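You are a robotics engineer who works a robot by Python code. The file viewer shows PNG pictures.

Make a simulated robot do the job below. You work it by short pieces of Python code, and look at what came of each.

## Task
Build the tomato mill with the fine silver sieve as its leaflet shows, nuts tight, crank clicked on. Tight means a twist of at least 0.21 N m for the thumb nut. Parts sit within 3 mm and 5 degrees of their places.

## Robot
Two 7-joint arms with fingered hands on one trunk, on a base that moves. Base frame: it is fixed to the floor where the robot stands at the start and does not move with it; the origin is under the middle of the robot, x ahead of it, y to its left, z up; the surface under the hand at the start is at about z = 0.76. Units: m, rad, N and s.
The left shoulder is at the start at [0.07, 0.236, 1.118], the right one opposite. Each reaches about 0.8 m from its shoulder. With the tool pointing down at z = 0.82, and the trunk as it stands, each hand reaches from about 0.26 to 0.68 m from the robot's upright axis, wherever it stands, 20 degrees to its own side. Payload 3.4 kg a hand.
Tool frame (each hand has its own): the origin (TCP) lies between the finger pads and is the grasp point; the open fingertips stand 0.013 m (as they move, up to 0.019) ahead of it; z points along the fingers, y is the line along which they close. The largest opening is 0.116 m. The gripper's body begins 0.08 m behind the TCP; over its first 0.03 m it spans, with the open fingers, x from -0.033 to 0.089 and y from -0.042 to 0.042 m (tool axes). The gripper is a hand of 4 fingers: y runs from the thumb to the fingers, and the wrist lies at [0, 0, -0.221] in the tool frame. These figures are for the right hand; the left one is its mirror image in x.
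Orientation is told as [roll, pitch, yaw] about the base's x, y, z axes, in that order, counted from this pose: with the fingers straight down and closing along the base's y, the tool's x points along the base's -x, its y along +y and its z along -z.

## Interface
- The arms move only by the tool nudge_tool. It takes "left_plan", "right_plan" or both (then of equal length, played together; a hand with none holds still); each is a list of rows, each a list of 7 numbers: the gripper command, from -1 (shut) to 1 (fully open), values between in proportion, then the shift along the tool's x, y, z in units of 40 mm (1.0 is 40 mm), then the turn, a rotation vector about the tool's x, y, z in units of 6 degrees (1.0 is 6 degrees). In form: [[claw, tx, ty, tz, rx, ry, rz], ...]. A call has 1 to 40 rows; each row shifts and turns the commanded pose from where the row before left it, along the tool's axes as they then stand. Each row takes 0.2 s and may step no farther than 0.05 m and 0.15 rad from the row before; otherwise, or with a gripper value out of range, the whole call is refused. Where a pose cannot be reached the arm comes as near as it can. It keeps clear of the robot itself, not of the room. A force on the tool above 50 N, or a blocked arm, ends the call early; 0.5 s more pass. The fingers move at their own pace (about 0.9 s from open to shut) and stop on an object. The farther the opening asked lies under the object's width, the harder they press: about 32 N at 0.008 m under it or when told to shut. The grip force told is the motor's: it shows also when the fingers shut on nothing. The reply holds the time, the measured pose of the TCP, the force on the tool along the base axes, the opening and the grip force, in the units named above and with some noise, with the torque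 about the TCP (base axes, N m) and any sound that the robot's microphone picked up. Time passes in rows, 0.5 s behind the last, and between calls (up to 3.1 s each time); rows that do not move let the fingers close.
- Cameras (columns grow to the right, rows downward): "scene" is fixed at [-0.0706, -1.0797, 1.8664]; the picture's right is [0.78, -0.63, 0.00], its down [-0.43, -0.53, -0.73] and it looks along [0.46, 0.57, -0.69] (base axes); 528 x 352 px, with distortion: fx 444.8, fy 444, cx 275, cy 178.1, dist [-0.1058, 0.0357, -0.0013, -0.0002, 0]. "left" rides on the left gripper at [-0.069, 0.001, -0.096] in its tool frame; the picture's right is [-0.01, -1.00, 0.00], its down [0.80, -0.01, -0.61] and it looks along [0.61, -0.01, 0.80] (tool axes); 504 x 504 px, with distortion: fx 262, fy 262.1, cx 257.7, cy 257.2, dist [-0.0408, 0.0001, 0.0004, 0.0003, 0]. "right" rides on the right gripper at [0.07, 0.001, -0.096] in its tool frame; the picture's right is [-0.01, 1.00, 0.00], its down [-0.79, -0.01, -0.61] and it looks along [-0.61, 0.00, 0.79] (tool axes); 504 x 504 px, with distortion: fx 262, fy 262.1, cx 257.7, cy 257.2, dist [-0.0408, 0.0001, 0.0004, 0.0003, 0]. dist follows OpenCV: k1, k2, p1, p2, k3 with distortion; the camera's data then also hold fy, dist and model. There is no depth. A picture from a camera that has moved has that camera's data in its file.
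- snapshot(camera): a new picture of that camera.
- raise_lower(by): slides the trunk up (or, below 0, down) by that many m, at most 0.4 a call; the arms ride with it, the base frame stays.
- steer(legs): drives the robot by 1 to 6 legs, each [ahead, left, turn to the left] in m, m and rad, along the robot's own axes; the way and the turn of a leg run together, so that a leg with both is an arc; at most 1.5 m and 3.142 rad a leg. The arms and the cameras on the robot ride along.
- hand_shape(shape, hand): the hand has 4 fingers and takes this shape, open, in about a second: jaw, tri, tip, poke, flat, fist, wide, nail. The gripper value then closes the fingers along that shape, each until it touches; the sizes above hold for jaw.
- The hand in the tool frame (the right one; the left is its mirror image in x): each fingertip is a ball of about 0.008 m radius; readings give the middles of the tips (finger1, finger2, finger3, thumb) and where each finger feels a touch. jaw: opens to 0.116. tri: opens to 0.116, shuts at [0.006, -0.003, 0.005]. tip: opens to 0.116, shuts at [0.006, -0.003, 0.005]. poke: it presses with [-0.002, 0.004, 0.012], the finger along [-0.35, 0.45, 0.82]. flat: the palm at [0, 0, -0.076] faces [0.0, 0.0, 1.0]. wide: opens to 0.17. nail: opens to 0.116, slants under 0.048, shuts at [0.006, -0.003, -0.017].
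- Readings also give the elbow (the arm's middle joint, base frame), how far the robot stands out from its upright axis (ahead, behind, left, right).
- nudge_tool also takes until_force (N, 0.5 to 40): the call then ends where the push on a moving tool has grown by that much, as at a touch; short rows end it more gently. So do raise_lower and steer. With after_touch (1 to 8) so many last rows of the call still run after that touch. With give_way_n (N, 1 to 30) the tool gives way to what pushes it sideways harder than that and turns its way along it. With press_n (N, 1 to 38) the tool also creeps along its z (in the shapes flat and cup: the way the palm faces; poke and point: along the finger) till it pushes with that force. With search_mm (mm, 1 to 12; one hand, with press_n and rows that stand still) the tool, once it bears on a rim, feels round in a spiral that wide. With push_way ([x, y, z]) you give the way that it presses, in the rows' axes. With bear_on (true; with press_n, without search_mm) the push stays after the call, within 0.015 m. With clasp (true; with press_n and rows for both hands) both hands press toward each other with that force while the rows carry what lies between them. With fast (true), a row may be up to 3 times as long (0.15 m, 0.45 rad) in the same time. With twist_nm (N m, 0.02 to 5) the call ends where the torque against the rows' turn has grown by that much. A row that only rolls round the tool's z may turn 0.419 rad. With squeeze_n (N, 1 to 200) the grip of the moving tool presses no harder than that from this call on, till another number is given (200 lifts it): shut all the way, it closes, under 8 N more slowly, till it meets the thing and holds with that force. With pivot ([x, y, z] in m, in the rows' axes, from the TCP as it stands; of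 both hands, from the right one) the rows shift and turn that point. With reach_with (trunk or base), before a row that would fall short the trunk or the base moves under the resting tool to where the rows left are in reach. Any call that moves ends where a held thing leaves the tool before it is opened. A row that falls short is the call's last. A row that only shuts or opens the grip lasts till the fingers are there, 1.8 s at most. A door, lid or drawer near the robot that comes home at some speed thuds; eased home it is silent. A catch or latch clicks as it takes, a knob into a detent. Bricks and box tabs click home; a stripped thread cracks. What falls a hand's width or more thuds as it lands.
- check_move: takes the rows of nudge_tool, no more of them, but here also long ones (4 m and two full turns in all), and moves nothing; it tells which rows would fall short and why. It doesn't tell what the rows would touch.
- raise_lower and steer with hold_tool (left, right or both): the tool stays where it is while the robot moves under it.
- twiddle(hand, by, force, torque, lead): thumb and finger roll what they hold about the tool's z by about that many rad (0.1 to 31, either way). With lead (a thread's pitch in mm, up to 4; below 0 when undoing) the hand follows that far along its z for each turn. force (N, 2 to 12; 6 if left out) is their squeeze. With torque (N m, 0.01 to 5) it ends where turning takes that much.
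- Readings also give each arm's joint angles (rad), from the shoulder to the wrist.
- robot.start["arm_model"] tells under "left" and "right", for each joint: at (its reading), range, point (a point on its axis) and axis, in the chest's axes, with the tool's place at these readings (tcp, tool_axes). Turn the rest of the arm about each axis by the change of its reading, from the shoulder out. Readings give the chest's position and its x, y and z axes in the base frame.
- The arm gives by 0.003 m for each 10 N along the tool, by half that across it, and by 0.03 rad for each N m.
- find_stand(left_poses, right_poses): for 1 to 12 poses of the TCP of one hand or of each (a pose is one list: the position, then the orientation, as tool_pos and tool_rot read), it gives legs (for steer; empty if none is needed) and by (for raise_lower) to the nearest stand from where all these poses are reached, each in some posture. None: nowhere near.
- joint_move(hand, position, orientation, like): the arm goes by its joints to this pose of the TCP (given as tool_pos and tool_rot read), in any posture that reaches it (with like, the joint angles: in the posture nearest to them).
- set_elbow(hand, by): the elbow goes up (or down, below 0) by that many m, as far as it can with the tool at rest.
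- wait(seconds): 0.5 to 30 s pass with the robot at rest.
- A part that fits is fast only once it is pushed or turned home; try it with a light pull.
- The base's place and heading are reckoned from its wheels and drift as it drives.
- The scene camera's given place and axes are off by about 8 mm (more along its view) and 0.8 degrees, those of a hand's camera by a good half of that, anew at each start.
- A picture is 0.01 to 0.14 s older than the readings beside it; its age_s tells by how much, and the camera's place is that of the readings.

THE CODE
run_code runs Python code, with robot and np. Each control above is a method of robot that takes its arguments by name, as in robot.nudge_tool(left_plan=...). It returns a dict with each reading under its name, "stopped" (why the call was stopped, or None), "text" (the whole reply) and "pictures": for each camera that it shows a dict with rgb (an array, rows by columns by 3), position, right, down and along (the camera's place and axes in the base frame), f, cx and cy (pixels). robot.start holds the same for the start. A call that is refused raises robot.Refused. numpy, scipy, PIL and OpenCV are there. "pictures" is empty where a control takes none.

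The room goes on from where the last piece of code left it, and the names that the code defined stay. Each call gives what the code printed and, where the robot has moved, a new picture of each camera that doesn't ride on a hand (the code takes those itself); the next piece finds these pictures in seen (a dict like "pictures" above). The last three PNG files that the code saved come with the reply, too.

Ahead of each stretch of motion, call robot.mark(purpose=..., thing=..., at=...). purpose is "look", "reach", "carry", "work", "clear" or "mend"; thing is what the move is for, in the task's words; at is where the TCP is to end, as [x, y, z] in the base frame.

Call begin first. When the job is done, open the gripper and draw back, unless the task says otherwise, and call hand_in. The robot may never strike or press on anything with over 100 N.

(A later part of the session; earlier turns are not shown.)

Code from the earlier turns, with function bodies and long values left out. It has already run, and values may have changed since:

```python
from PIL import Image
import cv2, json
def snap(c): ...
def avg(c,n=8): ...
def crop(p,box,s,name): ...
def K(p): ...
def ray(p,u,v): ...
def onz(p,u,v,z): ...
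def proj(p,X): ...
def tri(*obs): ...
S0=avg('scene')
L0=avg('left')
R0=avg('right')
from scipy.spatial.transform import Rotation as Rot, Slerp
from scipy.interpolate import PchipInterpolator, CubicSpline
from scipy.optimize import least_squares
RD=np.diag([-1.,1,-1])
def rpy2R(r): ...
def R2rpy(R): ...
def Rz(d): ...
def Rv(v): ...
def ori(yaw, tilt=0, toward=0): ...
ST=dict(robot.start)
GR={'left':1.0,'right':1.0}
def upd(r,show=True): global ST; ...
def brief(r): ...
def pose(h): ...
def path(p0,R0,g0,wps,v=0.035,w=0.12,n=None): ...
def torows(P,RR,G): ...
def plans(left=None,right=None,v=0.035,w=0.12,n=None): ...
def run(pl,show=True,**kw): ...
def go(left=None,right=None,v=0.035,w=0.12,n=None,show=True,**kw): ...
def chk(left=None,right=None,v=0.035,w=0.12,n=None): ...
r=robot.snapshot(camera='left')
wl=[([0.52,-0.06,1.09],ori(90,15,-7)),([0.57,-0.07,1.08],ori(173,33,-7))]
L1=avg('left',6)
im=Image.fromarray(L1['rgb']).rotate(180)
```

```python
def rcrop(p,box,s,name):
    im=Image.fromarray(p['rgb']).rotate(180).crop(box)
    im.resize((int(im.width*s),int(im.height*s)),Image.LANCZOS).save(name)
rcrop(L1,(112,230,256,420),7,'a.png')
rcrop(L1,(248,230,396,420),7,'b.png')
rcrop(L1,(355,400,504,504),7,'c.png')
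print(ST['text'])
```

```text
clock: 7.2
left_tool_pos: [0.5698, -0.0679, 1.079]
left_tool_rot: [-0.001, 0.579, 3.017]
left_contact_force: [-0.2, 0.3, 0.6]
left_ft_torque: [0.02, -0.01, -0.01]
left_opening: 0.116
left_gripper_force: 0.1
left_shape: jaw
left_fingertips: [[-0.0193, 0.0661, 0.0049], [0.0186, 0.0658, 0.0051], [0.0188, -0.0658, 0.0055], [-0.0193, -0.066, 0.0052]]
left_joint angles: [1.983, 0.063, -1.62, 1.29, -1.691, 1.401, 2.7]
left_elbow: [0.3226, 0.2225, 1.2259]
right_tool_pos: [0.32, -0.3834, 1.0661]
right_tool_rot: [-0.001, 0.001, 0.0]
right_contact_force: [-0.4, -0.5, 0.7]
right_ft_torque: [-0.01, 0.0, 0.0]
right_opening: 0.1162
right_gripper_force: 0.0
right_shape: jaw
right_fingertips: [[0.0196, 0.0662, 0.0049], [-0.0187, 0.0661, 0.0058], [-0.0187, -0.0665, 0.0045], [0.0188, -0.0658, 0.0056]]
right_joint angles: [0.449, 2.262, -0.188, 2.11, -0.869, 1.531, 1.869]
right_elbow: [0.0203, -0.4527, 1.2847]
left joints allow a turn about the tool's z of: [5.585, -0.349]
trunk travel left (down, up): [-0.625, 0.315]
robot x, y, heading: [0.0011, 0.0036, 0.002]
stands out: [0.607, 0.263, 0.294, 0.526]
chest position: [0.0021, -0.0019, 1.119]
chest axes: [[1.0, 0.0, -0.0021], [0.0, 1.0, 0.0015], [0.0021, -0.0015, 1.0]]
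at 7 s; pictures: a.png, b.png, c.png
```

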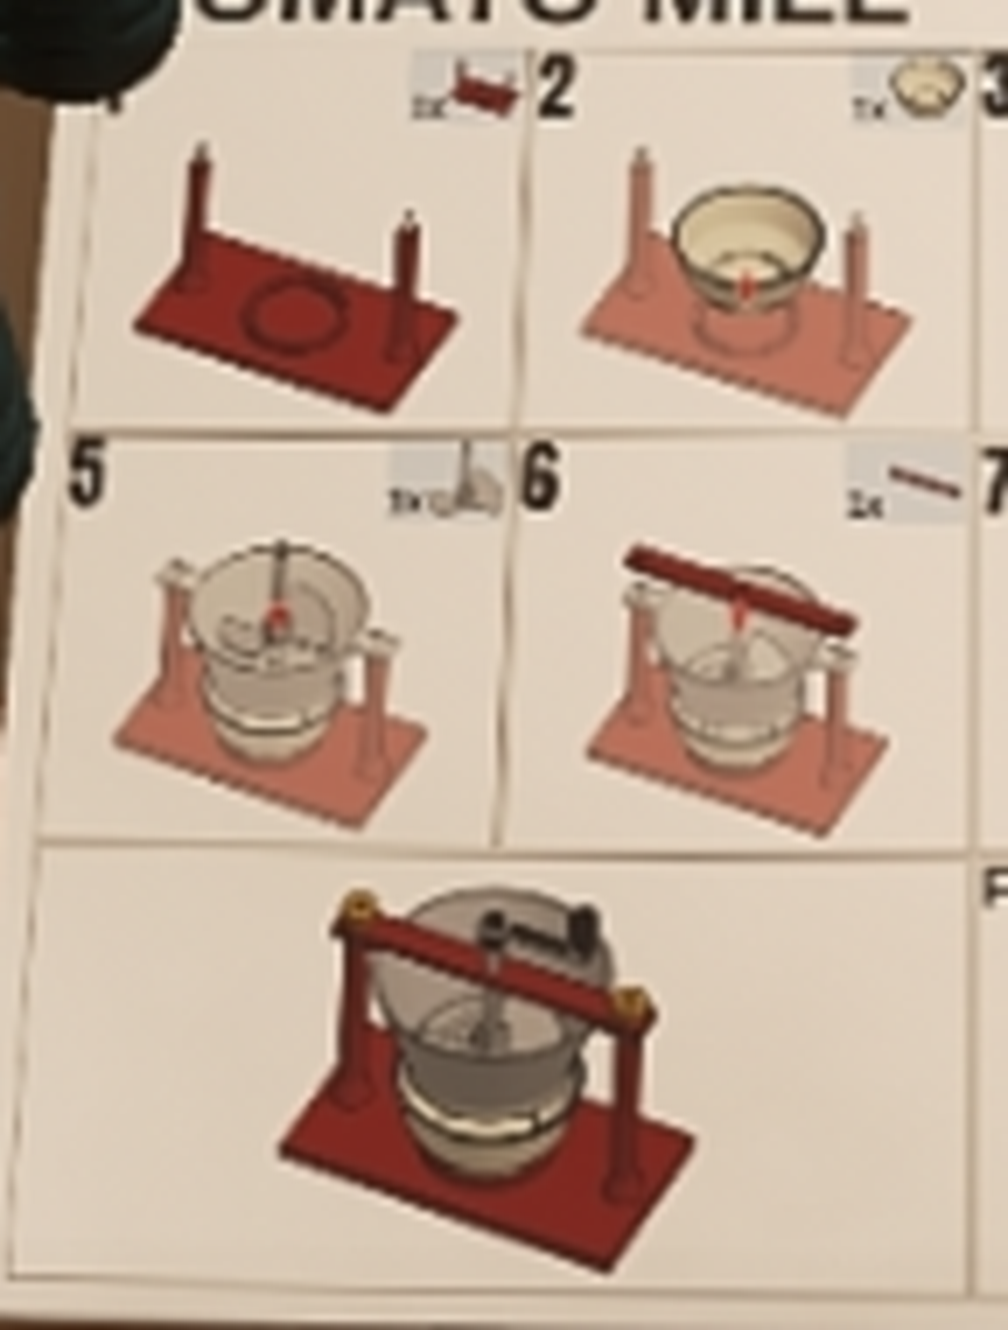

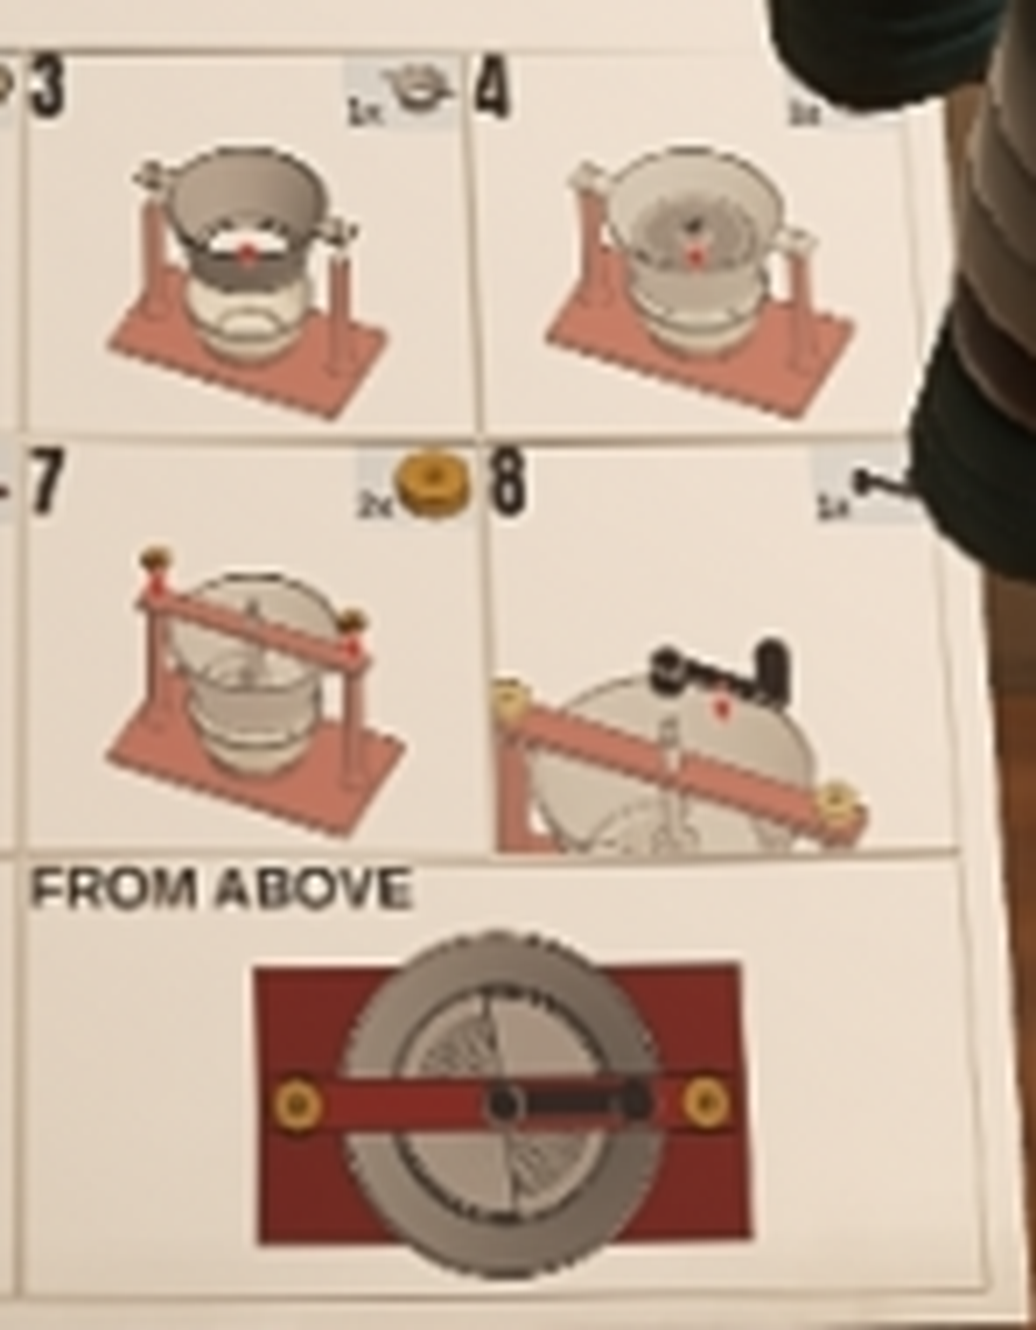

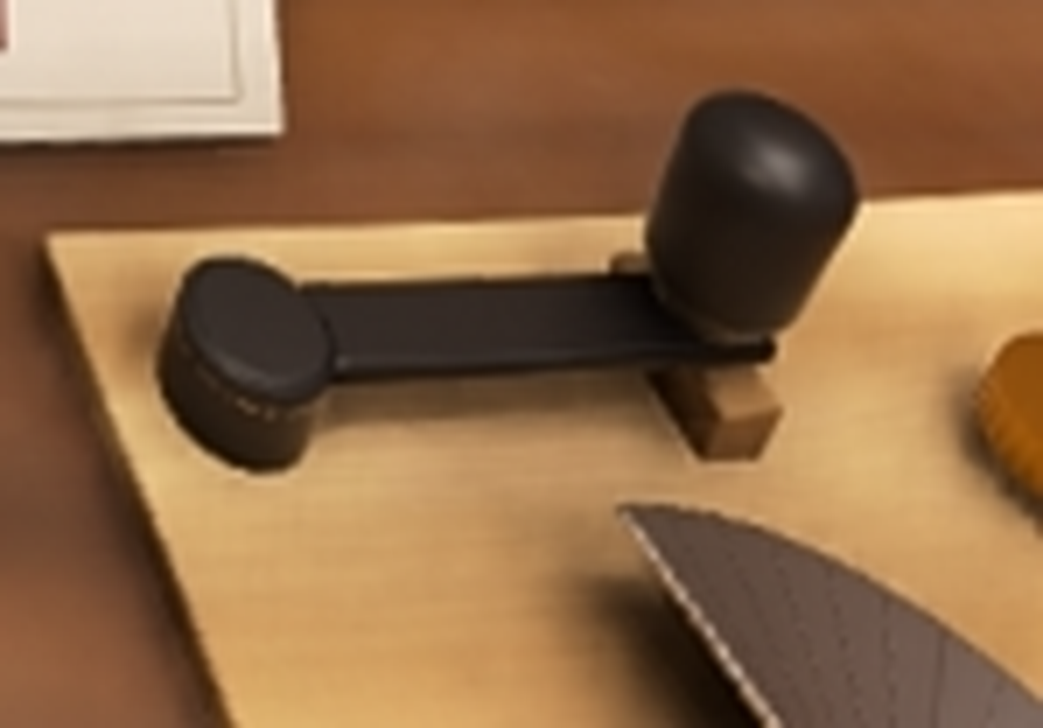

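```python
from PIL import ImageDraw
def avg(c,n=6):
    ps=[snap(c) for _ in range(n)]
    p=dict(ps[-1]); p['rgb']=np.mean([q['rgb'].astype(float) for q in ps],0).astype(np.uint8)
    for k in ['position','right','down','along']: p[k]=np.mean([q[k] for q in ps],0)
    p['sd']=np.std([q['position'] for q in ps],0); p['cam']=c
    return p
for p,c in ((S0,'scene'),(L0,'left'),(R0,'right'),(L1,'left')): p['cam']=c
print(avg('left')['sd'])
def tiles(items,name,half=12,s=10,cols=4):
    # items: (pic,u,v,label); centre cross at u,v (pixel-centre coordinates)
    n=len(items); rows=(n+cols-1)//cols; W=2*half*s
    out=Image.new('RGB',(cols*(W+4),rows*(W+4)),'white')
    for i,(p,u,v,lab) in enumerate(items):
        M=np.array([[1/s,0,u-half+0.5/s],[0,1/s,v-half+0.5/s]])
        t=cv2.warpAffine(p['rgb'],M,(W,W),flags=cv2.INTER_CUBIC|cv2.WARP_INVERSE_MAP)
        t=(255*(t/255.)**0.8).astype(np.uint8)
        im=Image.fromarray(t); d=ImageDraw.Draw(im); c=W/2
        for a,b in ((-14,-4),(4,14)):
            d.line([c+a,c,c+b,c],fill=(0,255,0)); d.line([c,c+a,c,c+b],fill=(0,255,0))
        d.text((3,3),f'{lab} {u:.1f},{v:.1f}',fill=(0,255,255))
        out.paste(im,((i%cols)*(W+4),(i//cols)*(W+4)))
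    out.save(name)
def refine(p,u,v,w=3):
    g=cv2.cvtColor(p['rgb'],cv2.COLOR_RGB2GRAY)
    c=cv2.cornerSubPix(g,np.array([[[u,v]]],np.float32),(w,w),(-1,-1),(3,40,0.001))[0,0]
    return float(c[0]),float(c[1])
PIC={'S0':S0,'L0':L0,'R0':R0,'L1':L1}
f1=lambda x,y:(503.5-x/2.5,503.5-y/2.5)
OB={
'leafBL':{'S0':(235+48/7-.5,60+536/7-.5),'L1':f1(265,1046)},
'leafBR':{'S0':(235+461/7-.5,60+977/7-.5),'L1':f1(989,1048),'R0':(210+265/3-.5,100+622/3-.5)},
'gold':{'S0':(150+506/5-.5,90+402/5-.5),'L1':f1(628,1185)},
'boardFL':{'S0':(150+680/5-.5,90+503/5-.5),'L1':f1(904,1083)},
'boardNL':{'S0':(150+238/5-.5,90+696/5-.5),'R0':(210+555/3-.5,100+116/3-.5),'L0':(252+312/4-.5,815/4-.5)},
'boardNR':{'S0':(150+408/5-.5,90+955/5-.5),'R0':(210+58/3-.5,100+45/3-.5),'L0':(252+793/4-.5,879/4-.5)},
'knob':{'S0':(150+386/5-.5,90+708/5-.5),'R0':(210+372/3-.5,100+257/3-.5),'L0':(252+556/4-.5,692/4-.5)},
'nut1':{'S0':(150+547/5-.5,90+766/5-.5),'R0':(210+169/3-.5,100+346/3-.5),'L0':(252+847/4-.5,564/4-.5)},
'nut2':{'S0':(150+752/5-.5,90+665/5-.5),'R0':(210+135/3-.5,100+554/3-.5)},
'shaft':{'S0':(150+576/5-.5,90+494/5-.5),'R0':(210+339/3-.5,100+626/3-.5),'L0':(252+991/4-.5,281/4-.5)},
'bh1':{'S0':(150+457/5-.5,90+869/5-.5),'R0':(210+99/3-.5,100+175/3-.5),'L0':(252+832/4-.5,795/4-.5)},
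'bh2':{'S0':(150+637/5-.5,90+781/5-.5),'R0':(210+79/3-.5,100+402/3-.5)},
'baseNR':{'S0':(150+262/5-.5,90+652/5-.5),'R0':(210+571/3-.5,100+183/3-.5),'L0':(252+290/4-.5,748/4-.5)},
'baseFR':{'S0':(150+471/5-.5,90+566/5-.5),'R0':(210+461/3-.5,100+443/3-.5),'L0':(252+414/4-.5,315/4-.5)},
'hub':{'S0':(150+660/5-.5,90+519/5-.5),'L1':(503.5-355-252/7,503.5-400-325/7)},
}
it=[(PIC[k],*uv,n+' '+k) for n,o in OB.items() for k,uv in o.items()]
tiles(it[:20],'a.png',cols=5,half=10);tiles(it[20:],'b.png',cols=5,half=10)
```

```text
[0. 0. 0.]
at 7 s; pictures: a.png, b.png
```

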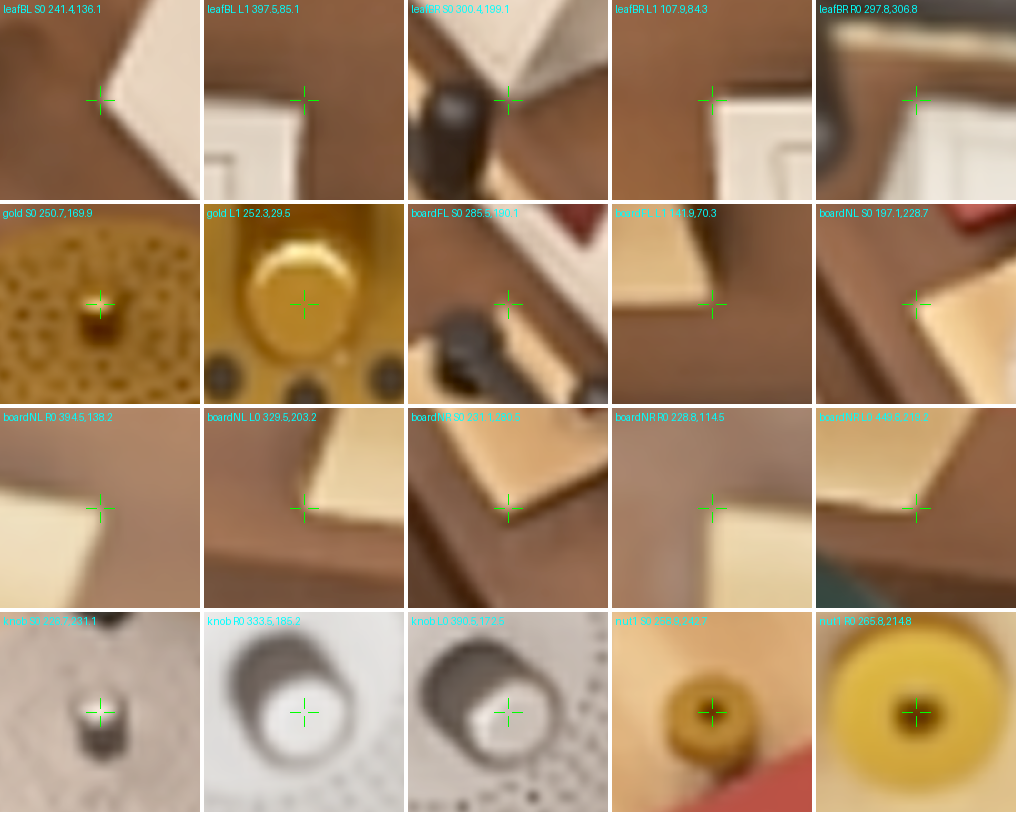

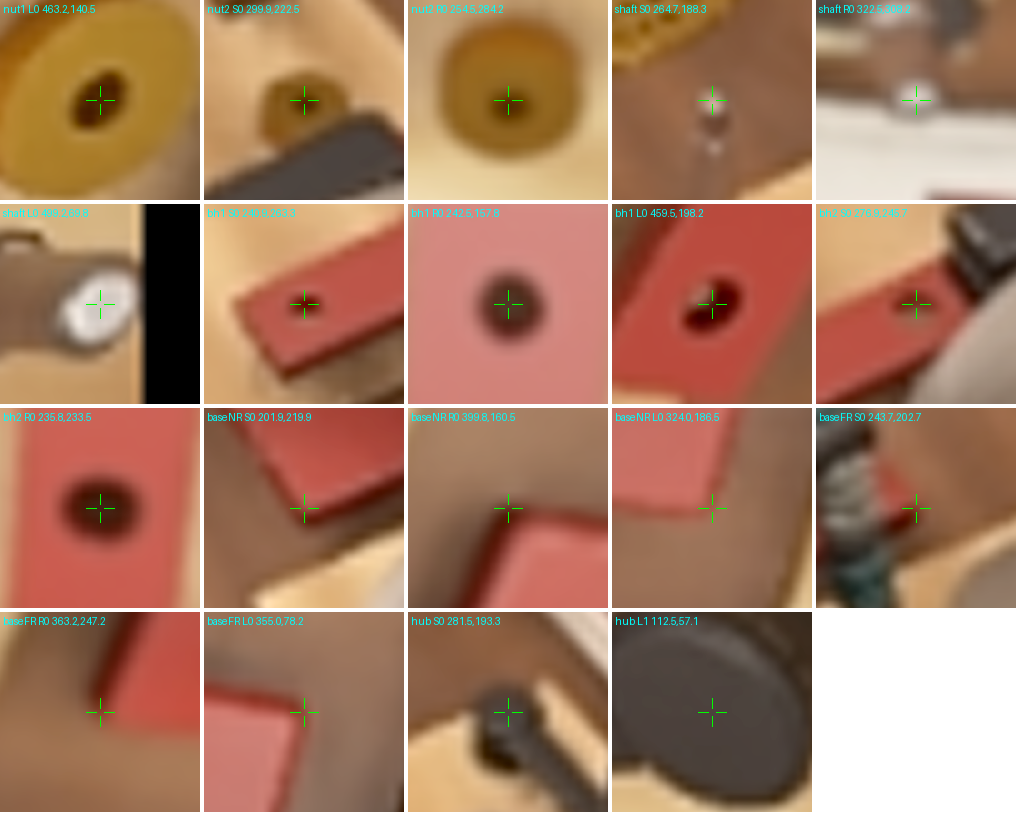

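```python
def adj(n,k,du,dv): u,v=OB[n][k]; OB[n][k]=(u+du,v+dv)
adj('leafBL','L1',0,.5);adj('gold','L1',0,-.5);adj('boardNL','L0',0,.3);adj('boardNR','L0',0,.3);adj('boardNR','R0',0,-.2)
adj('knob','R0',.1,.5);adj('knob','L0',.6,.7);adj('nut1','R0',.1,.3);adj('nut2','R0',.1,.4);adj('bh1','R0',.2,.3);adj('bh1','L0',-.2,.1);adj('bh2','R0',.1,.2)
adj('baseNR','R0',.5,.6);adj('baseNR','L0',-.3,.6);adj('baseFR','R0',.5,.7);adj('baseFR','S0',-.3,-.2);adj('baseFR','L0',0,.3);adj('hub','S0',.3,0)
CAL={'scene':np.zeros(6),'left':np.zeros(6),'right':np.zeros(6)}
def cor(p,c=None):
    c=CAL[p['cam']] if c is None else c
    R=np.stack([p['right'],p['down'],p['along']],1); U,_,Vt=np.linalg.svd(R); R=U@Vt
    q=dict(p); q['position']=p['position']+R@c[:3]; R=R@Rv(c[3:])
    q['right'],q['down'],q['along']=R.T
    return q
def proj(p,X):
    X=np.atleast_2d(np.array(X,float))-p['position']
    z=X@p['along']; x=X@p['right']/z; y=X@p['down']/z
    k1,k2,p1,p2,k3=p['dist']; r=x*x+y*y; s=1+k1*r+k2*r*r+k3*r**3
    return np.stack([p['cx']+p['f']*(x*s+2*p1*x*y+p2*(r+2*x*x)),p['cy']+p['fy']*(y*s+p1*(r+2*y*y)+2*p2*x*y)],1)
def ray(p,u,v):
    x=cv2.undistortPointsIter(np.array([[[u,v]]],float),K(p),np.array(p['dist']),None,None,(3,50,1e-9))[0,0]
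    d=p['right']*x[0]+p['down']*x[1]+p['along']
    return np.array(p['position']),d/np.linalg.norm(d)
PT={}
def BA(show=True):
    names=[n for n in OB if len(OB[n])>1]; cams=list(CAL)
    x0=np.r_[np.concatenate([CAL[c] for c in cams]),np.concatenate([tri(*[(cor(PIC[k]),*uv) for k,uv in OB[n].items()])[0] for n in names])]
    def res(x):
        C={c:x[6*i:6*i+6] for i,c in enumerate(cams)}; Q={k:cor(p,C[p['cam']]) for k,p in PIC.items()}
        r=[]
        for i,n in enumerate(names):
            X=x[18+3*i:21+3*i]
            for k,uv in OB[n].items(): r+=list((proj(Q[k],X)[0]-uv)/0.4)
        for c in cams:
            s=1 if c=='scene' else .55
            r+=list(C[c][:3]/(0.006*s))+list(C[c][3:]/(0.01*s))
        return np.array(r)
    s=least_squares(res,x0,x_scale=0.01)
    sd=np.sqrt(np.diag(np.linalg.inv(s.jac.T@s.jac)))
    for i,c in enumerate(cams): CAL[c]=s.x[6*i:6*i+6]; print(c,CAL[c],'+-',sd[6*i:6*i+6])
    for i,n in enumerate(names):
        PT[n]=s.x[18+3*i:21+3*i]
        if show: print(n,PT[n],{k:(proj(cor(PIC[k]),PT[n])[0]-uv).round(1).tolist() for k,uv in OB[n].items()})
BA()
def overlay(p,curves,box,s,name,gam=0.8):
    im=Image.fromarray((255*(p['rgb']/255.)**gam).astype(np.uint8)).crop(box); im=im.resize((int(im.width*s),int(im.height*s)),Image.BICUBIC); d=ImageDraw.Draw(im)
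    q=cor(p)
    for C in curves:
        for u,v in proj(q,C):
            x,y=(u+.5-box[0])*s,(v+.5-box[1])*s
            d.ellipse([x-1,y-1,x+1,y+1],fill=(0,255,0))
    im.save(name)
def circ(c,r,n=40,R=np.eye(3)):
    a=np.linspace(0,2*np.pi,n,endpoint=False); return np.array(c)+np.stack([r*np.cos(a),r*np.sin(a),0*a],1)@R.T
def ball(p,c,r):
    d=c-cor(p)['position']; d/=np.linalg.norm(d); a=np.cross(d,[0.3,0.5,0.8]); a/=np.linalg.norm(a)
    return circ(c,r,30,np.stack([a,np.cross(d,a),d],1))
for h,p,st,nm in (('left',L1,ST,'a.png'),('right',R0,robot.start,'b.png')):
    t,R=np.array(st[h+'_tool_pos']),rpy2R(st[h+'_tool_rot'])
    overlay(p,[ball(p,t+R@np.array(f),0.0085) for f in st[h+'_fingertips']],(60,170,470,320),3,nm,0.6)
```

```text
scene [ 0.0025 -0.0021  0.0023  0.0084  0.0101  0.0042] +- [0.005  0.0048 0.0054 0.0034 0.0034 0.0047]
left [ 0.0014  0.0007 -0.0021  0.0004 -0.0003  0.0042] +- [0.0023 0.0024 0.0018 0.0044 0.0038 0.0036]
right [-0.0019 -0.0018  0.0008  0.0011 -0.002  -0.0043] +- [0.0023 0.0021 0.0023 0.004  0.0039 0.0038]
leafBL [0.744  0.1152 0.7669] {'S0': [-0.0, 0.1], 'L1': [0.0, 0.0]}
leafBR [ 0.6922 -0.3012  0.7648] {'S0': [-0.0, -0.1], 'L1': [0.0, -0.0], 'R0': [-0.1, 0.0]}
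gold [ 0.6435 -0.0825  0.7776] {'S0': [0.2, -0.2], 'L1': [-0.0, -0.1]}
boardFL [ 0.6773 -0.2388  0.7697] {'S0': [-0.1, 0.1], 'L1': [0.0, 0.0]}
boardNL [ 0.3384 -0.1942  0.77  ] {'S0': [-0.3, 0.0], 'R0': [0.1, -0.0], 'L0': [0.2, -0.2]}
boardNR [ 0.3086 -0.4267  0.7702] {'S0': [-0.2, 0.0], 'R0': [-0.2, 0.2], 'L0': [-0.2, 0.1]}
knob [ 0.401  -0.2764  0.7904] {'S0': [0.1, -0.7], 'R0': [-0.4, -0.1], 'L0': [-0.2, 0.1]}
nut1 [ 0.4523 -0.3754  0.7854] {'S0': [-0.1, -0.3], 'R0': [-0.1, -0.2], 'L0': [0.0, -0.1]}
nut2 [ 0.6044 -0.3956  0.7862] {'S0': [-0.1, 0.2], 'R0': [0.0, 0.1]}
shaft [ 0.5427 -0.2936  0.9022] {'S0': [0.1, 0.1], 'R0': [0.2, -0.1], 'L0': [0.1, -0.0]}
bh1 [ 0.3606 -0.4085  0.7903] {'S0': [0.3, 0.1], 'R0': [0.2, -0.1], 'L0': [0.1, 0.1]}
bh2 [ 0.4837 -0.425   0.7918] {'S0': [-0.1, 0.1], 'R0': [0.0, 0.1]}
baseNR [ 0.3697 -0.1778  0.7739] {'S0': [0.2, 0.6], 'R0': [0.2, 0.2], 'L0': [-0.0, 0.1]}
baseFR [ 0.5248 -0.197   0.7745] {'S0': [0.1, -0.3], 'R0': [-0.0, -0.1], 'L0': [0.0, 0.0]}
hub [ 0.6447 -0.2567  0.7879] {'S0': [-0.1, 0.1], 'L1': [0.0, 0.0]}
at 7 s; pictures: a.png, b.png
```

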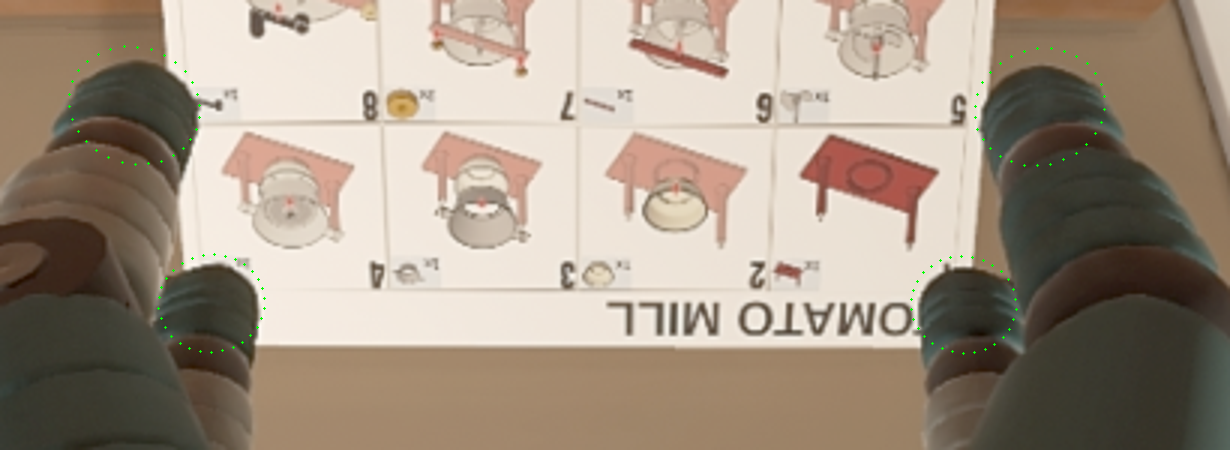

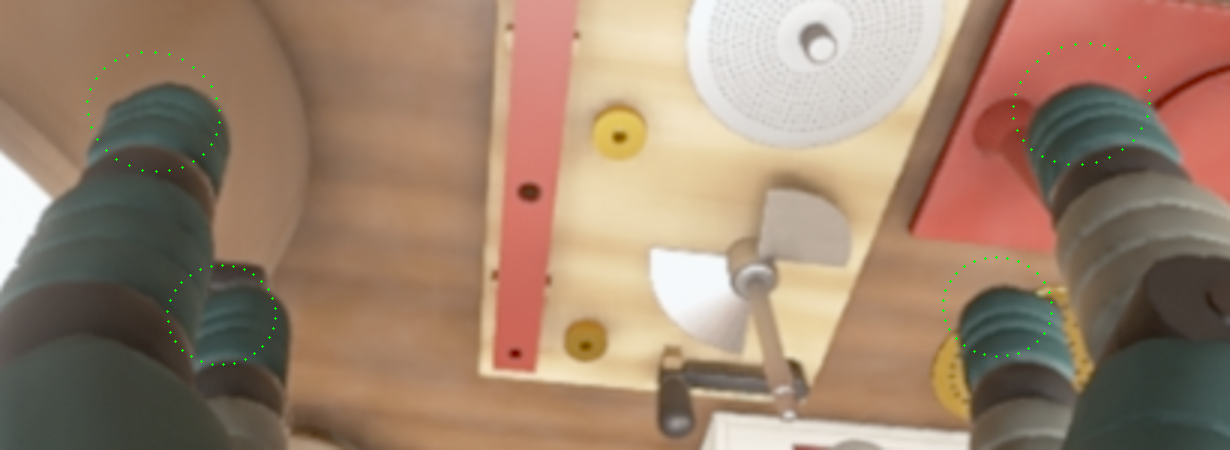

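```python
from scipy.ndimage import map_coordinates
def edge_pts(p,c,angs,r0,r1):
    im=p['rgb'].astype(float); out=[]
    f=(im[...,0]-im[...,1])*1.5+im[...,0]*0.5   # teal is low, most backgrounds high
    for a in angs:
        r=np.arange(r0,r1,0.1); u=c[0]+r*np.cos(a); v=c[1]+r*np.sin(a)
        s=map_coordinates(f,[v,u],order=3); g=np.gradient(s); i=np.argmax(g)
        out.append((u[i],v[i]))
    return np.array(out)
TIPO={}
cen={'L0':[(104,211),(130,274),(408,212),(383,275)],'R0':[(114,217),(140,280),(425,217),(397,281)]}
ims=[]
for k in cen:
    TIPO[k]=[]
    for i,c in enumerate(cen[k]):
        a=np.radians(np.arange(-150,10,12.)) if i<2 else np.radians(np.arange(-190,-29,12.))
        if i==1:a=np.radians(np.arange(-114,10,12.))
        if i==3:a=np.radians(np.arange(-190,-65,12.))
        TIPO[k].append(edge_pts(PIC[k],c,a,11,26 if i%2==0 else 21))
    im=Image.fromarray(PIC[k]['rgb']).crop((60,170,470,320)).resize((1230,450),Image.BICUBIC); d=ImageDraw.Draw(im)
    for E in TIPO[k]:
        for u,v in E: x,y=(u+.5-60)*3,(v+.5-170)*3; d.ellipse([x-1,y-1,x+1,y+1],fill=(0,255,0))
    ims.append(np.array(im))
Image.fromarray(np.vstack(ims)).save('a.png')
```

```text
at 7 s; pictures: a.png
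```

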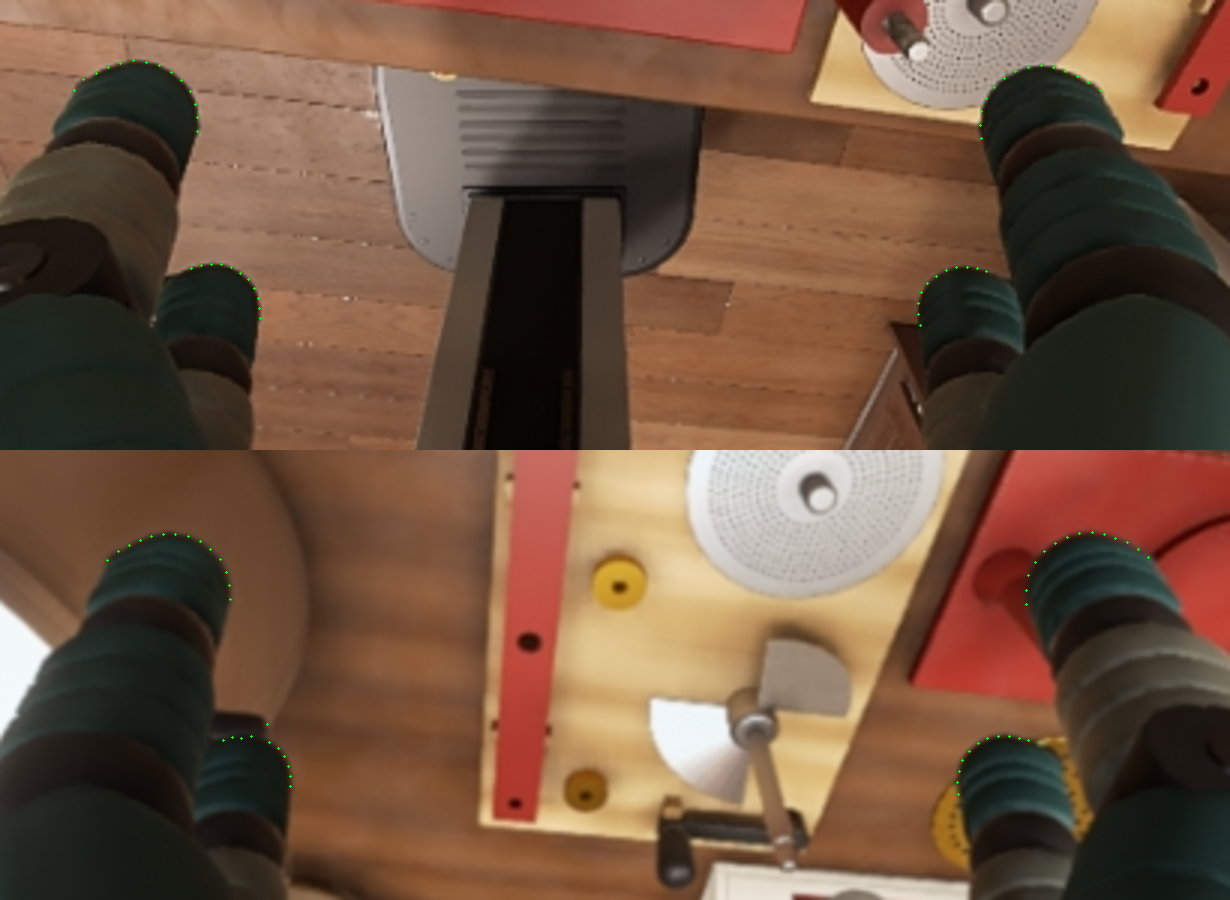

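```python
def mount(p,st,h):
    t,R=np.array(st[h+'_tool_pos']),rpy2R(st[h+'_tool_rot'])
    return R.T@(p['position']-t),R.T@np.stack([p['right'],p['down'],p['along']],1)
for p,st,h in ((L0,robot.start,'left'),(L1,ST,'left'),(R0,robot.start,'right'),(avg('right',1),ST,'right'),(robot.start['pictures'].get('left',L0),robot.start,'left')):
    a,b=mount(p,st,h); print(h,a,b.T.ravel())
print(L0['position'],L0['along'])
```

```text
left [-0.0704  0.002  -0.0952] [-0.0087 -1.     -0.0022  0.7959 -0.0055 -0.6054  0.6054 -0.007   0.7959]
left [-0.0691  0.0006 -0.0969] [-0.0066 -1.      0.0025  0.7948 -0.0068 -0.6069  0.607  -0.002   0.7948]
right [ 0.0676 -0.0002 -0.0978] [-0.0091  1.     -0.0024 -0.7955 -0.0087 -0.6059 -0.6059 -0.0035  0.7955]
right [ 0.0675 -0.0002 -0.0979] [-0.0091  1.     -0.0015 -0.7961 -0.0081 -0.6051 -0.605  -0.0043  0.7962]
left [-0.0704  0.002  -0.0952] [-0.0087 -1.     -0.0022  0.7959 -0.0055 -0.6054  0.6054 -0.007   0.7959]
[ 0.54   -0.0634  1.1912] [-0.6062 -0.006  -0.7953]
at 7 s; pictures: none, as the robot has not moved
```

```python
def orth(R): U,_,Vt=np.linalg.svd(R); return U@Vt
MT={'left':(np.array([-0.0694,0.001,-0.096]),orth((mount(L0,robot.start,'left')[1]+mount(L1,ST,'left')[1])/2)),
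    'right':(np.array([0.0697,0.001,-0.096]),orth(mount(R0,robot.start,'right')[1]))}
def toolcam(h):
    p=dict(L0 if h=='left' else R0); p['position']=MT[h][0]; p['right'],p['down'],p['along']=MT[h][1].T; return p
def tcp(p):
    a,b=MT[p['cam']]; R=orth(np.stack([p['right'],p['down'],p['along']],1))@b.T
    return p['position']-R@a,R
TIPC={'L0':[(-.019,.066),(.019,.066),(-.019,-.066),(.019,-.066)],'R0':[(.019,-.066),(-.019,-.066),(.019,.066),(-.019,.066)]}
TIPO['R0'][1]=np.delete(TIPO['R0'][1],4,0) if len(TIPO['R0'][1])==11 else TIPO['R0'][1]
TX={k:[cv2.undistortPointsIter(E[:,None,:].copy(),K(L0),np.array(L0['dist']),None,None,(3,50,1e-9))[:,0] for E in TIPO[k]] for k in TIPO}
TP=np.array([0,0,0.008])
def BA(show=True,only=None):
    global TP
    names=[n for n in OB if len(OB[n])>1]; cams=list(CAL)
    x0=np.r_[np.concatenate([CAL[c] for c in cams]),np.concatenate([tri(*[(cor(PIC[k]),*uv) for k,uv in OB[n].items()])[0] for n in names]),TP]
    def res(x):
        C={c:x[6*i:6*i+6] for i,c in enumerate(cams)}; Q={k:cor(p,C[p['cam']]) for k,p in PIC.items()}
        r=[]
        for i,n in enumerate(names):
            X=x[18+3*i:21+3*i]
            for k,uv in OB[n].items(): r+=list((proj(Q[k],X)[0]-uv)/0.4)
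        for c in cams:
            s=1 if c=='scene' else .55
            r+=list(C[c][:3]/(0.006*s))+list(C[c][3:]/(0.01*s))
        dy,dz,rad=x[-3:]
        for k,h in (('L0','left'),('R0','right')):
            q=cor(toolcam(h),C[h]); R=np.stack([q['right'],q['down'],q['along']],1)
            for (a,b),E in zip(TIPC[k],TX[k]):
                d=np.c_[E,np.ones(len(E))]@R.T; d/=np.linalg.norm(d,axis=1)[:,None]
                c=np.array([a,b+np.sign(b)*dy,0.005+dz])-q['position']
                r+=list((np.linalg.norm(np.cross(d,c),axis=1)-rad)/0.0008)
        r+=[dy/0.001,dz/0.002,(rad-0.008)/0.001]
        return np.array(r)
    s=least_squares(res,x0,x_scale=0.01,loss='soft_l1',f_scale=2); TP=s.x[-3:]
    sd=np.sqrt(np.diag(np.linalg.inv(s.jac.T@s.jac))); print('tips',TP,'cost',s.cost)
    for i,c in enumerate(cams): CAL[c]=s.x[6*i:6*i+6]; print(c,CAL[c],'+-',sd[6*i:6*i+6])
    for i,n in enumerate(names):
        PT[n]=s.x[18+3*i:21+3*i]
        if show: print(n,PT[n],{k:(proj(cor(PIC[k]),PT[n])[0]-uv).round(1).tolist() for k,uv in OB[n].items()})
BA()
S1=avg('scene')
crop(S1,(250,200,430,352),6,'a.png'); crop(R0,(0,80,220,400),3,'b.png'); rcrop(L1,(400,270,504,400),7,'c.png')
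```

```text
tips [0.0007 0.0005 0.0081] cost 15.197675296007517
scene [ 0.0033 -0.     -0.0057  0.0086  0.0107  0.001 ] +- [0.0051 0.0047 0.0046 0.0033 0.0035 0.0038]
left [ 0.0009 -0.0003 -0.0034 -0.0026  0.0024  0.003 ] +- [0.0004 0.0009 0.0013 0.0027 0.0023 0.0018]
right [-0.0056 -0.0032 -0.0011 -0.0011 -0.0006 -0.0074] +- [0.0006 0.0011 0.0013 0.0027 0.0034 0.002 ]
leafBL [0.7465 0.1176 0.7628] {'S0': [-0.0, 0.0], 'L1': [0.0, 0.0]}
leafBR [ 0.6942 -0.3029  0.7626] {'S0': [-0.0, -0.1], 'L1': [0.0, -0.0], 'R0': [-0.1, -0.1]}
gold [ 0.6448 -0.0828  0.7746] {'S0': [0.2, -0.2], 'L1': [-0.0, -0.1]}
boardFL [ 0.6791 -0.2401  0.7672] {'S0': [-0.0, 0.0], 'L1': [0.0, 0.0]}
boardNL [ 0.3371 -0.1961  0.7672] {'S0': [-0.4, 0.1], 'R0': [0.1, 0.0], 'L0': [0.2, -0.2]}
boardNR [ 0.3077 -0.4307  0.7681] {'S0': [-0.2, 0.1], 'R0': [-0.1, 0.2], 'L0': [-0.2, 0.1]}
knob [ 0.4005 -0.2788  0.7879] {'S0': [0.0, -0.6], 'R0': [-0.4, -0.0], 'L0': [-0.2, 0.1]}
nut1 [ 0.4525 -0.3785  0.783 ] {'S0': [-0.0, -0.2], 'R0': [-0.0, -0.2], 'L0': [0.1, -0.1]}
nut2 [ 0.6055 -0.3985  0.7848] {'S0': [-0.1, 0.2], 'R0': [0.0, 0.1]}
shaft [ 0.5439 -0.2955  0.9005] {'S0': [0.2, 0.0], 'R0': [0.1, -0.1], 'L0': [0.0, 0.0]}
bh1 [ 0.3601 -0.4123  0.7882] {'S0': [0.4, 0.2], 'R0': [0.2, -0.1], 'L0': [0.1, 0.1]}
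bh2 [ 0.4839 -0.4284  0.7904] {'S0': [-0.1, 0.1], 'R0': [0.0, 0.1]}
baseNR [ 0.3686 -0.1795  0.771 ] {'S0': [0.0, 0.6], 'R0': [0.1, 0.2], 'L0': [-0.0, 0.1]}
baseFR [ 0.5253 -0.1982  0.7718] {'S0': [0.1, -0.3], 'R0': [-0.1, -0.2], 'L0': [0.0, -0.0]}
hub [ 0.6462 -0.2582  0.7855] {'S0': [-0.1, 0.1], 'L1': [0.0, 0.0]}
at 7 s; pictures: a.png, b.png, c.png
```

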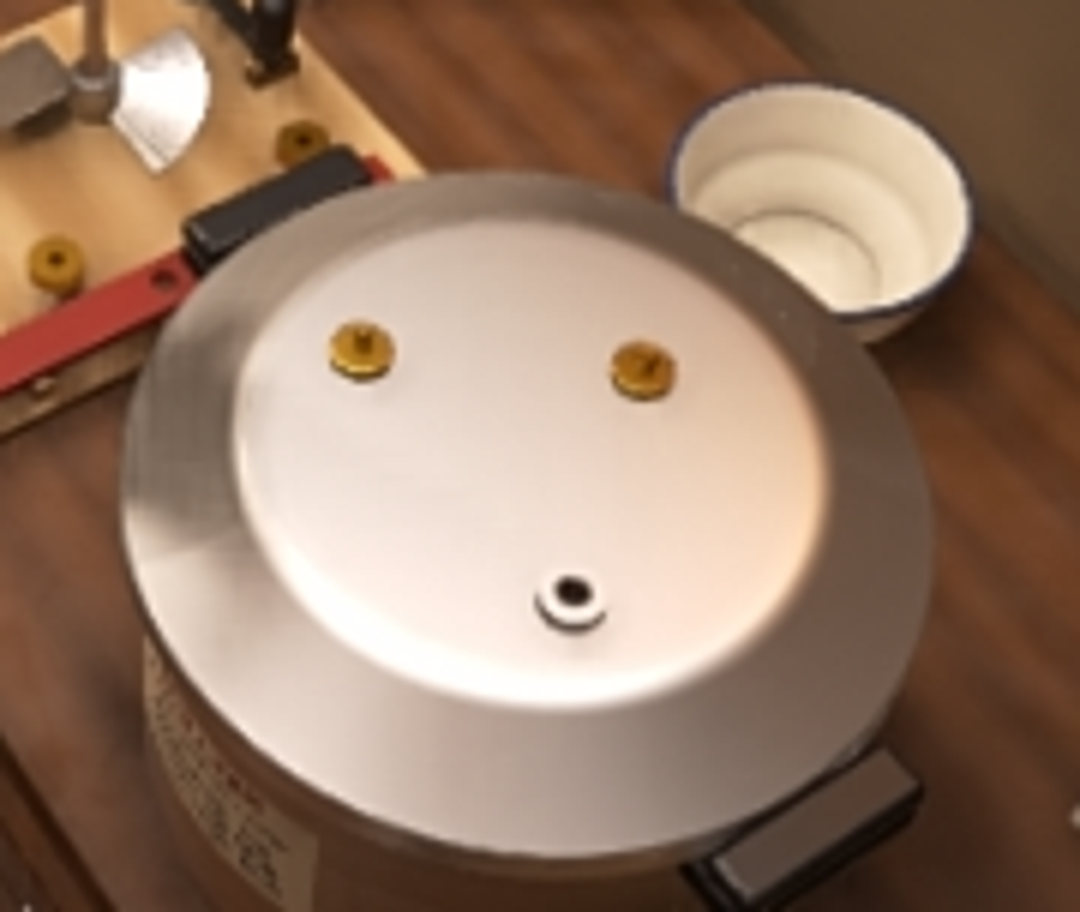

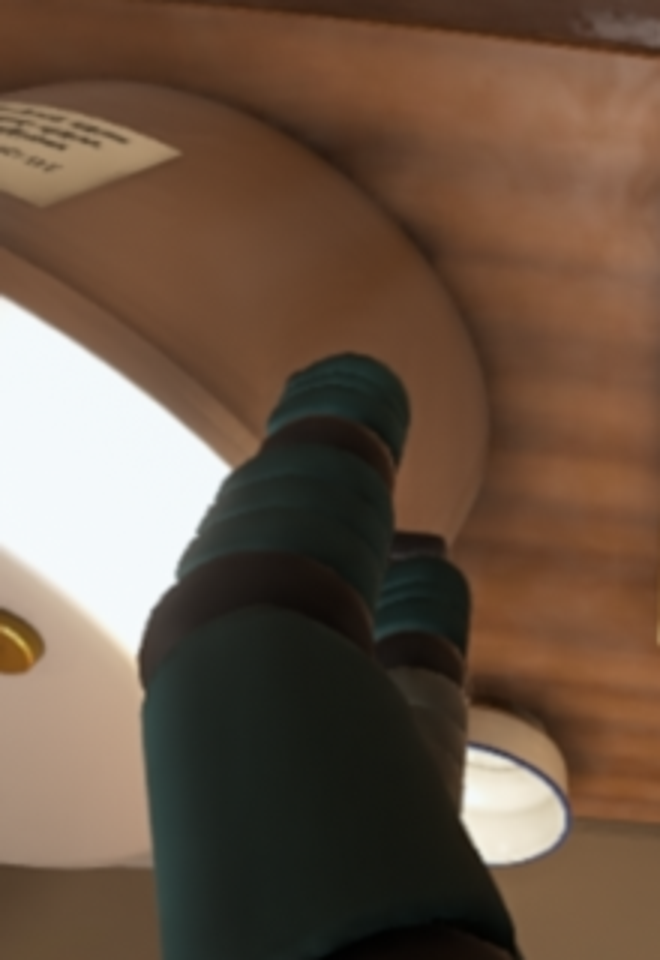

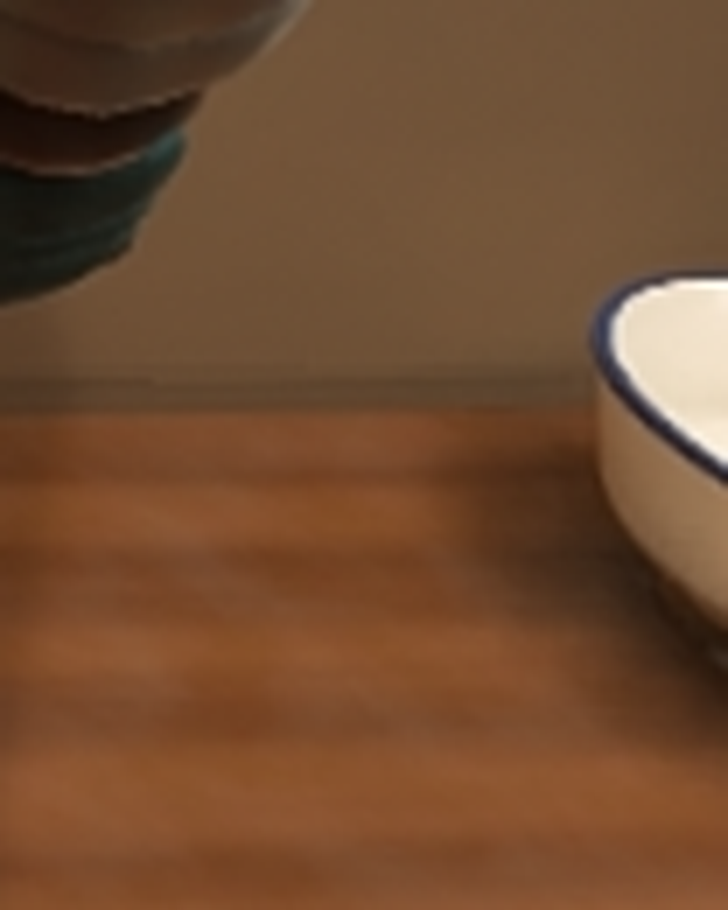

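```python
PIC['S1']=S1
def fitcirc(obs,x0,fix={},verbose=True):
    # horizontal circle: x,y,z,r ; obs: [(pic,[(u,v),..]),..]
    RY=[ray(cor(p),u,v) for p,L in obs for u,v in L]
    O=np.array([a for a,b in RY]);D=np.array([b for a,b in RY])
    free=[i for i in range(4) if i not in fix]
    def full(y):
        x=np.array(x0,float); x[free]=y
        for i in fix:x[i]=fix[i]
        return x
    def res(y):
        x=full(y); X=O+D*((x[2]-O[:,2])/D[:,2])[:,None]
        return np.hypot(X[:,0]-x[0],X[:,1]-x[1])-x[3]
    s=least_squares(res,np.array(x0,float)[free],loss='soft_l1',f_scale=0.0007); x=full(s.x)
    if verbose: print(x,'rms mm',(1e3*np.std(res(s.x))).round(2))
    return x
def cp(box,s,L): return [(box[0]+x/s-.5,box[1]+y/s-.5) for x,y in L]
def rp(box,s,L): return [(503.5-box[0]-x/s,503.5-box[1]-y/s) for x,y in L]
bowl=fitcirc([(S1,cp((250,200),6,[(672,180),(700,115),(790,85),(880,103),(945,155),(970,220),(945,280),(870,318)])),
 (R0,cp((0,80),3,[(472,745),(525,765),(562,800),(568,830),(545,857),(505,864)])),
 (L1,rp((400,270),7,[(720,275),(640,287),(600,335),(625,390),(680,445),(722,476)]))],[.74,-.62,.82,.07])
print('pot knob',tri((cor(S1),*cp((250,200),6,[(362,346)])[0]),(cor(R0),*cp((0,80),3,[(0,645)])[0])))
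potb=fitcirc([(R0,cp((0,80),3,[(120,80),(240,112),(340,172),(430,260),(480,360),(488,440),(455,535)]))],[.45,-.7,.76,.15],{2:.762})
for z in (.95,1.0): fitcirc([(S1,cp((250,200),6,[(122,470),(200,290),(480,172),(760,250),(932,540),(830,770),(570,858),(250,740)]))],[.45,-.7,z,.15],{2:z})
for z in (.93,.98): print([onz(cor(S1),*uv,z) for uv in cp((250,200),6,[(185,215),(345,146),(700,860),(885,748),(922,790)])])
ring=fitcirc([(L0,[(x/2-.5,y/2-.5) for x,y in [(412,240),(480,171),(550,245),(482,318),(431,191),(531,193)]])],[.47,-.04,.775,.05],{2:.776})
print('posts',[onz(cor(L0),*uv,.772) for uv in [(616/4-.5,450/4-.5),(252+284/4-.5,547/4-.5)]])
for z in (.92,.93,.94,.95,.96): print(z,[onz(cor(L0),*uv,z) for uv in [(322/4-.5,602/4-.5),(252+456/4-.5,748/4-.5)]],[onz(cor(L0),*uv,z-.02) for uv in [(378/4-.5,570/4-.5),(252+424/4-.5,708/4-.5)]])
crop(S1,(140,85,260,190),8,'a.png')
```

```text
[ 0.7603 -0.6231  0.828   0.0772] rms mm 1.84
pot knob (array([ 0.4176, -0.6324,  0.9985]), [np.float64(0.0007108624843206135), np.float64(0.000710862484320499)])
[ 0.4466 -0.7106  0.762   0.1558] rms mm 1.03
[ 0.4507 -0.7016  0.95    0.1667] rms mm 0.81
[ 0.4224 -0.7224  1.      0.1576] rms mm 0.77
[array([ 0.4428, -0.4912,  0.93  ]), array([ 0.5277, -0.5062,  0.93  ]), array([ 0.3903, -0.8567,  0.93  ]), array([ 0.4805, -0.8715,  0.93  ]), array([ 0.4775, -0.8926,  0.93  ])]
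[array([ 0.4155, -0.5228,  0.98  ]), array([ 0.4959, -0.537 ,  0.98  ]), array([ 0.3658, -0.8689,  0.98  ]), array([ 0.4512, -0.8829,  0.98  ]), array([ 0.4484, -0.9028,  0.98  ])]
[ 0.4665 -0.041   0.776   0.05  ] rms mm 0.48
posts [array([0.4821, 0.0838, 0.772 ]), array([ 0.4501, -0.1648,  0.772 ])]
0.92 [array([0.4694, 0.1155, 0.92  ]), array([ 0.4313, -0.1851,  0.92  ])] [array([0.4722, 0.1099, 0.9   ]), array([ 0.4352, -0.1816,  0.9   ])]
0.93 [array([0.4721, 0.1089, 0.93  ]), array([ 0.4354, -0.1807,  0.93  ])] [array([0.4746, 0.104 , 0.91  ]), array([ 0.4388, -0.1776,  0.91  ])]
0.94 [array([0.4748, 0.1024, 0.94  ]), array([ 0.4394, -0.1763,  0.94  ])] [array([0.477 , 0.0981, 0.92  ]), array([ 0.4425, -0.1736,  0.92  ])]
0.95 [array([0.4774, 0.0958, 0.95  ]), array([ 0.4435, -0.1719,  0.95  ])] [array([0.4794, 0.0921, 0.93  ]), array([ 0.4461, -0.1696,  0.93  ])]
0.96 [array([0.4801, 0.0892, 0.96  ]), array([ 0.4475, -0.1675,  0.96  ])] [array([0.4817, 0.0862, 0.94  ]), array([ 0.4497, -0.1656,  0.94  ])]
at 7 s; pictures: a.png
```

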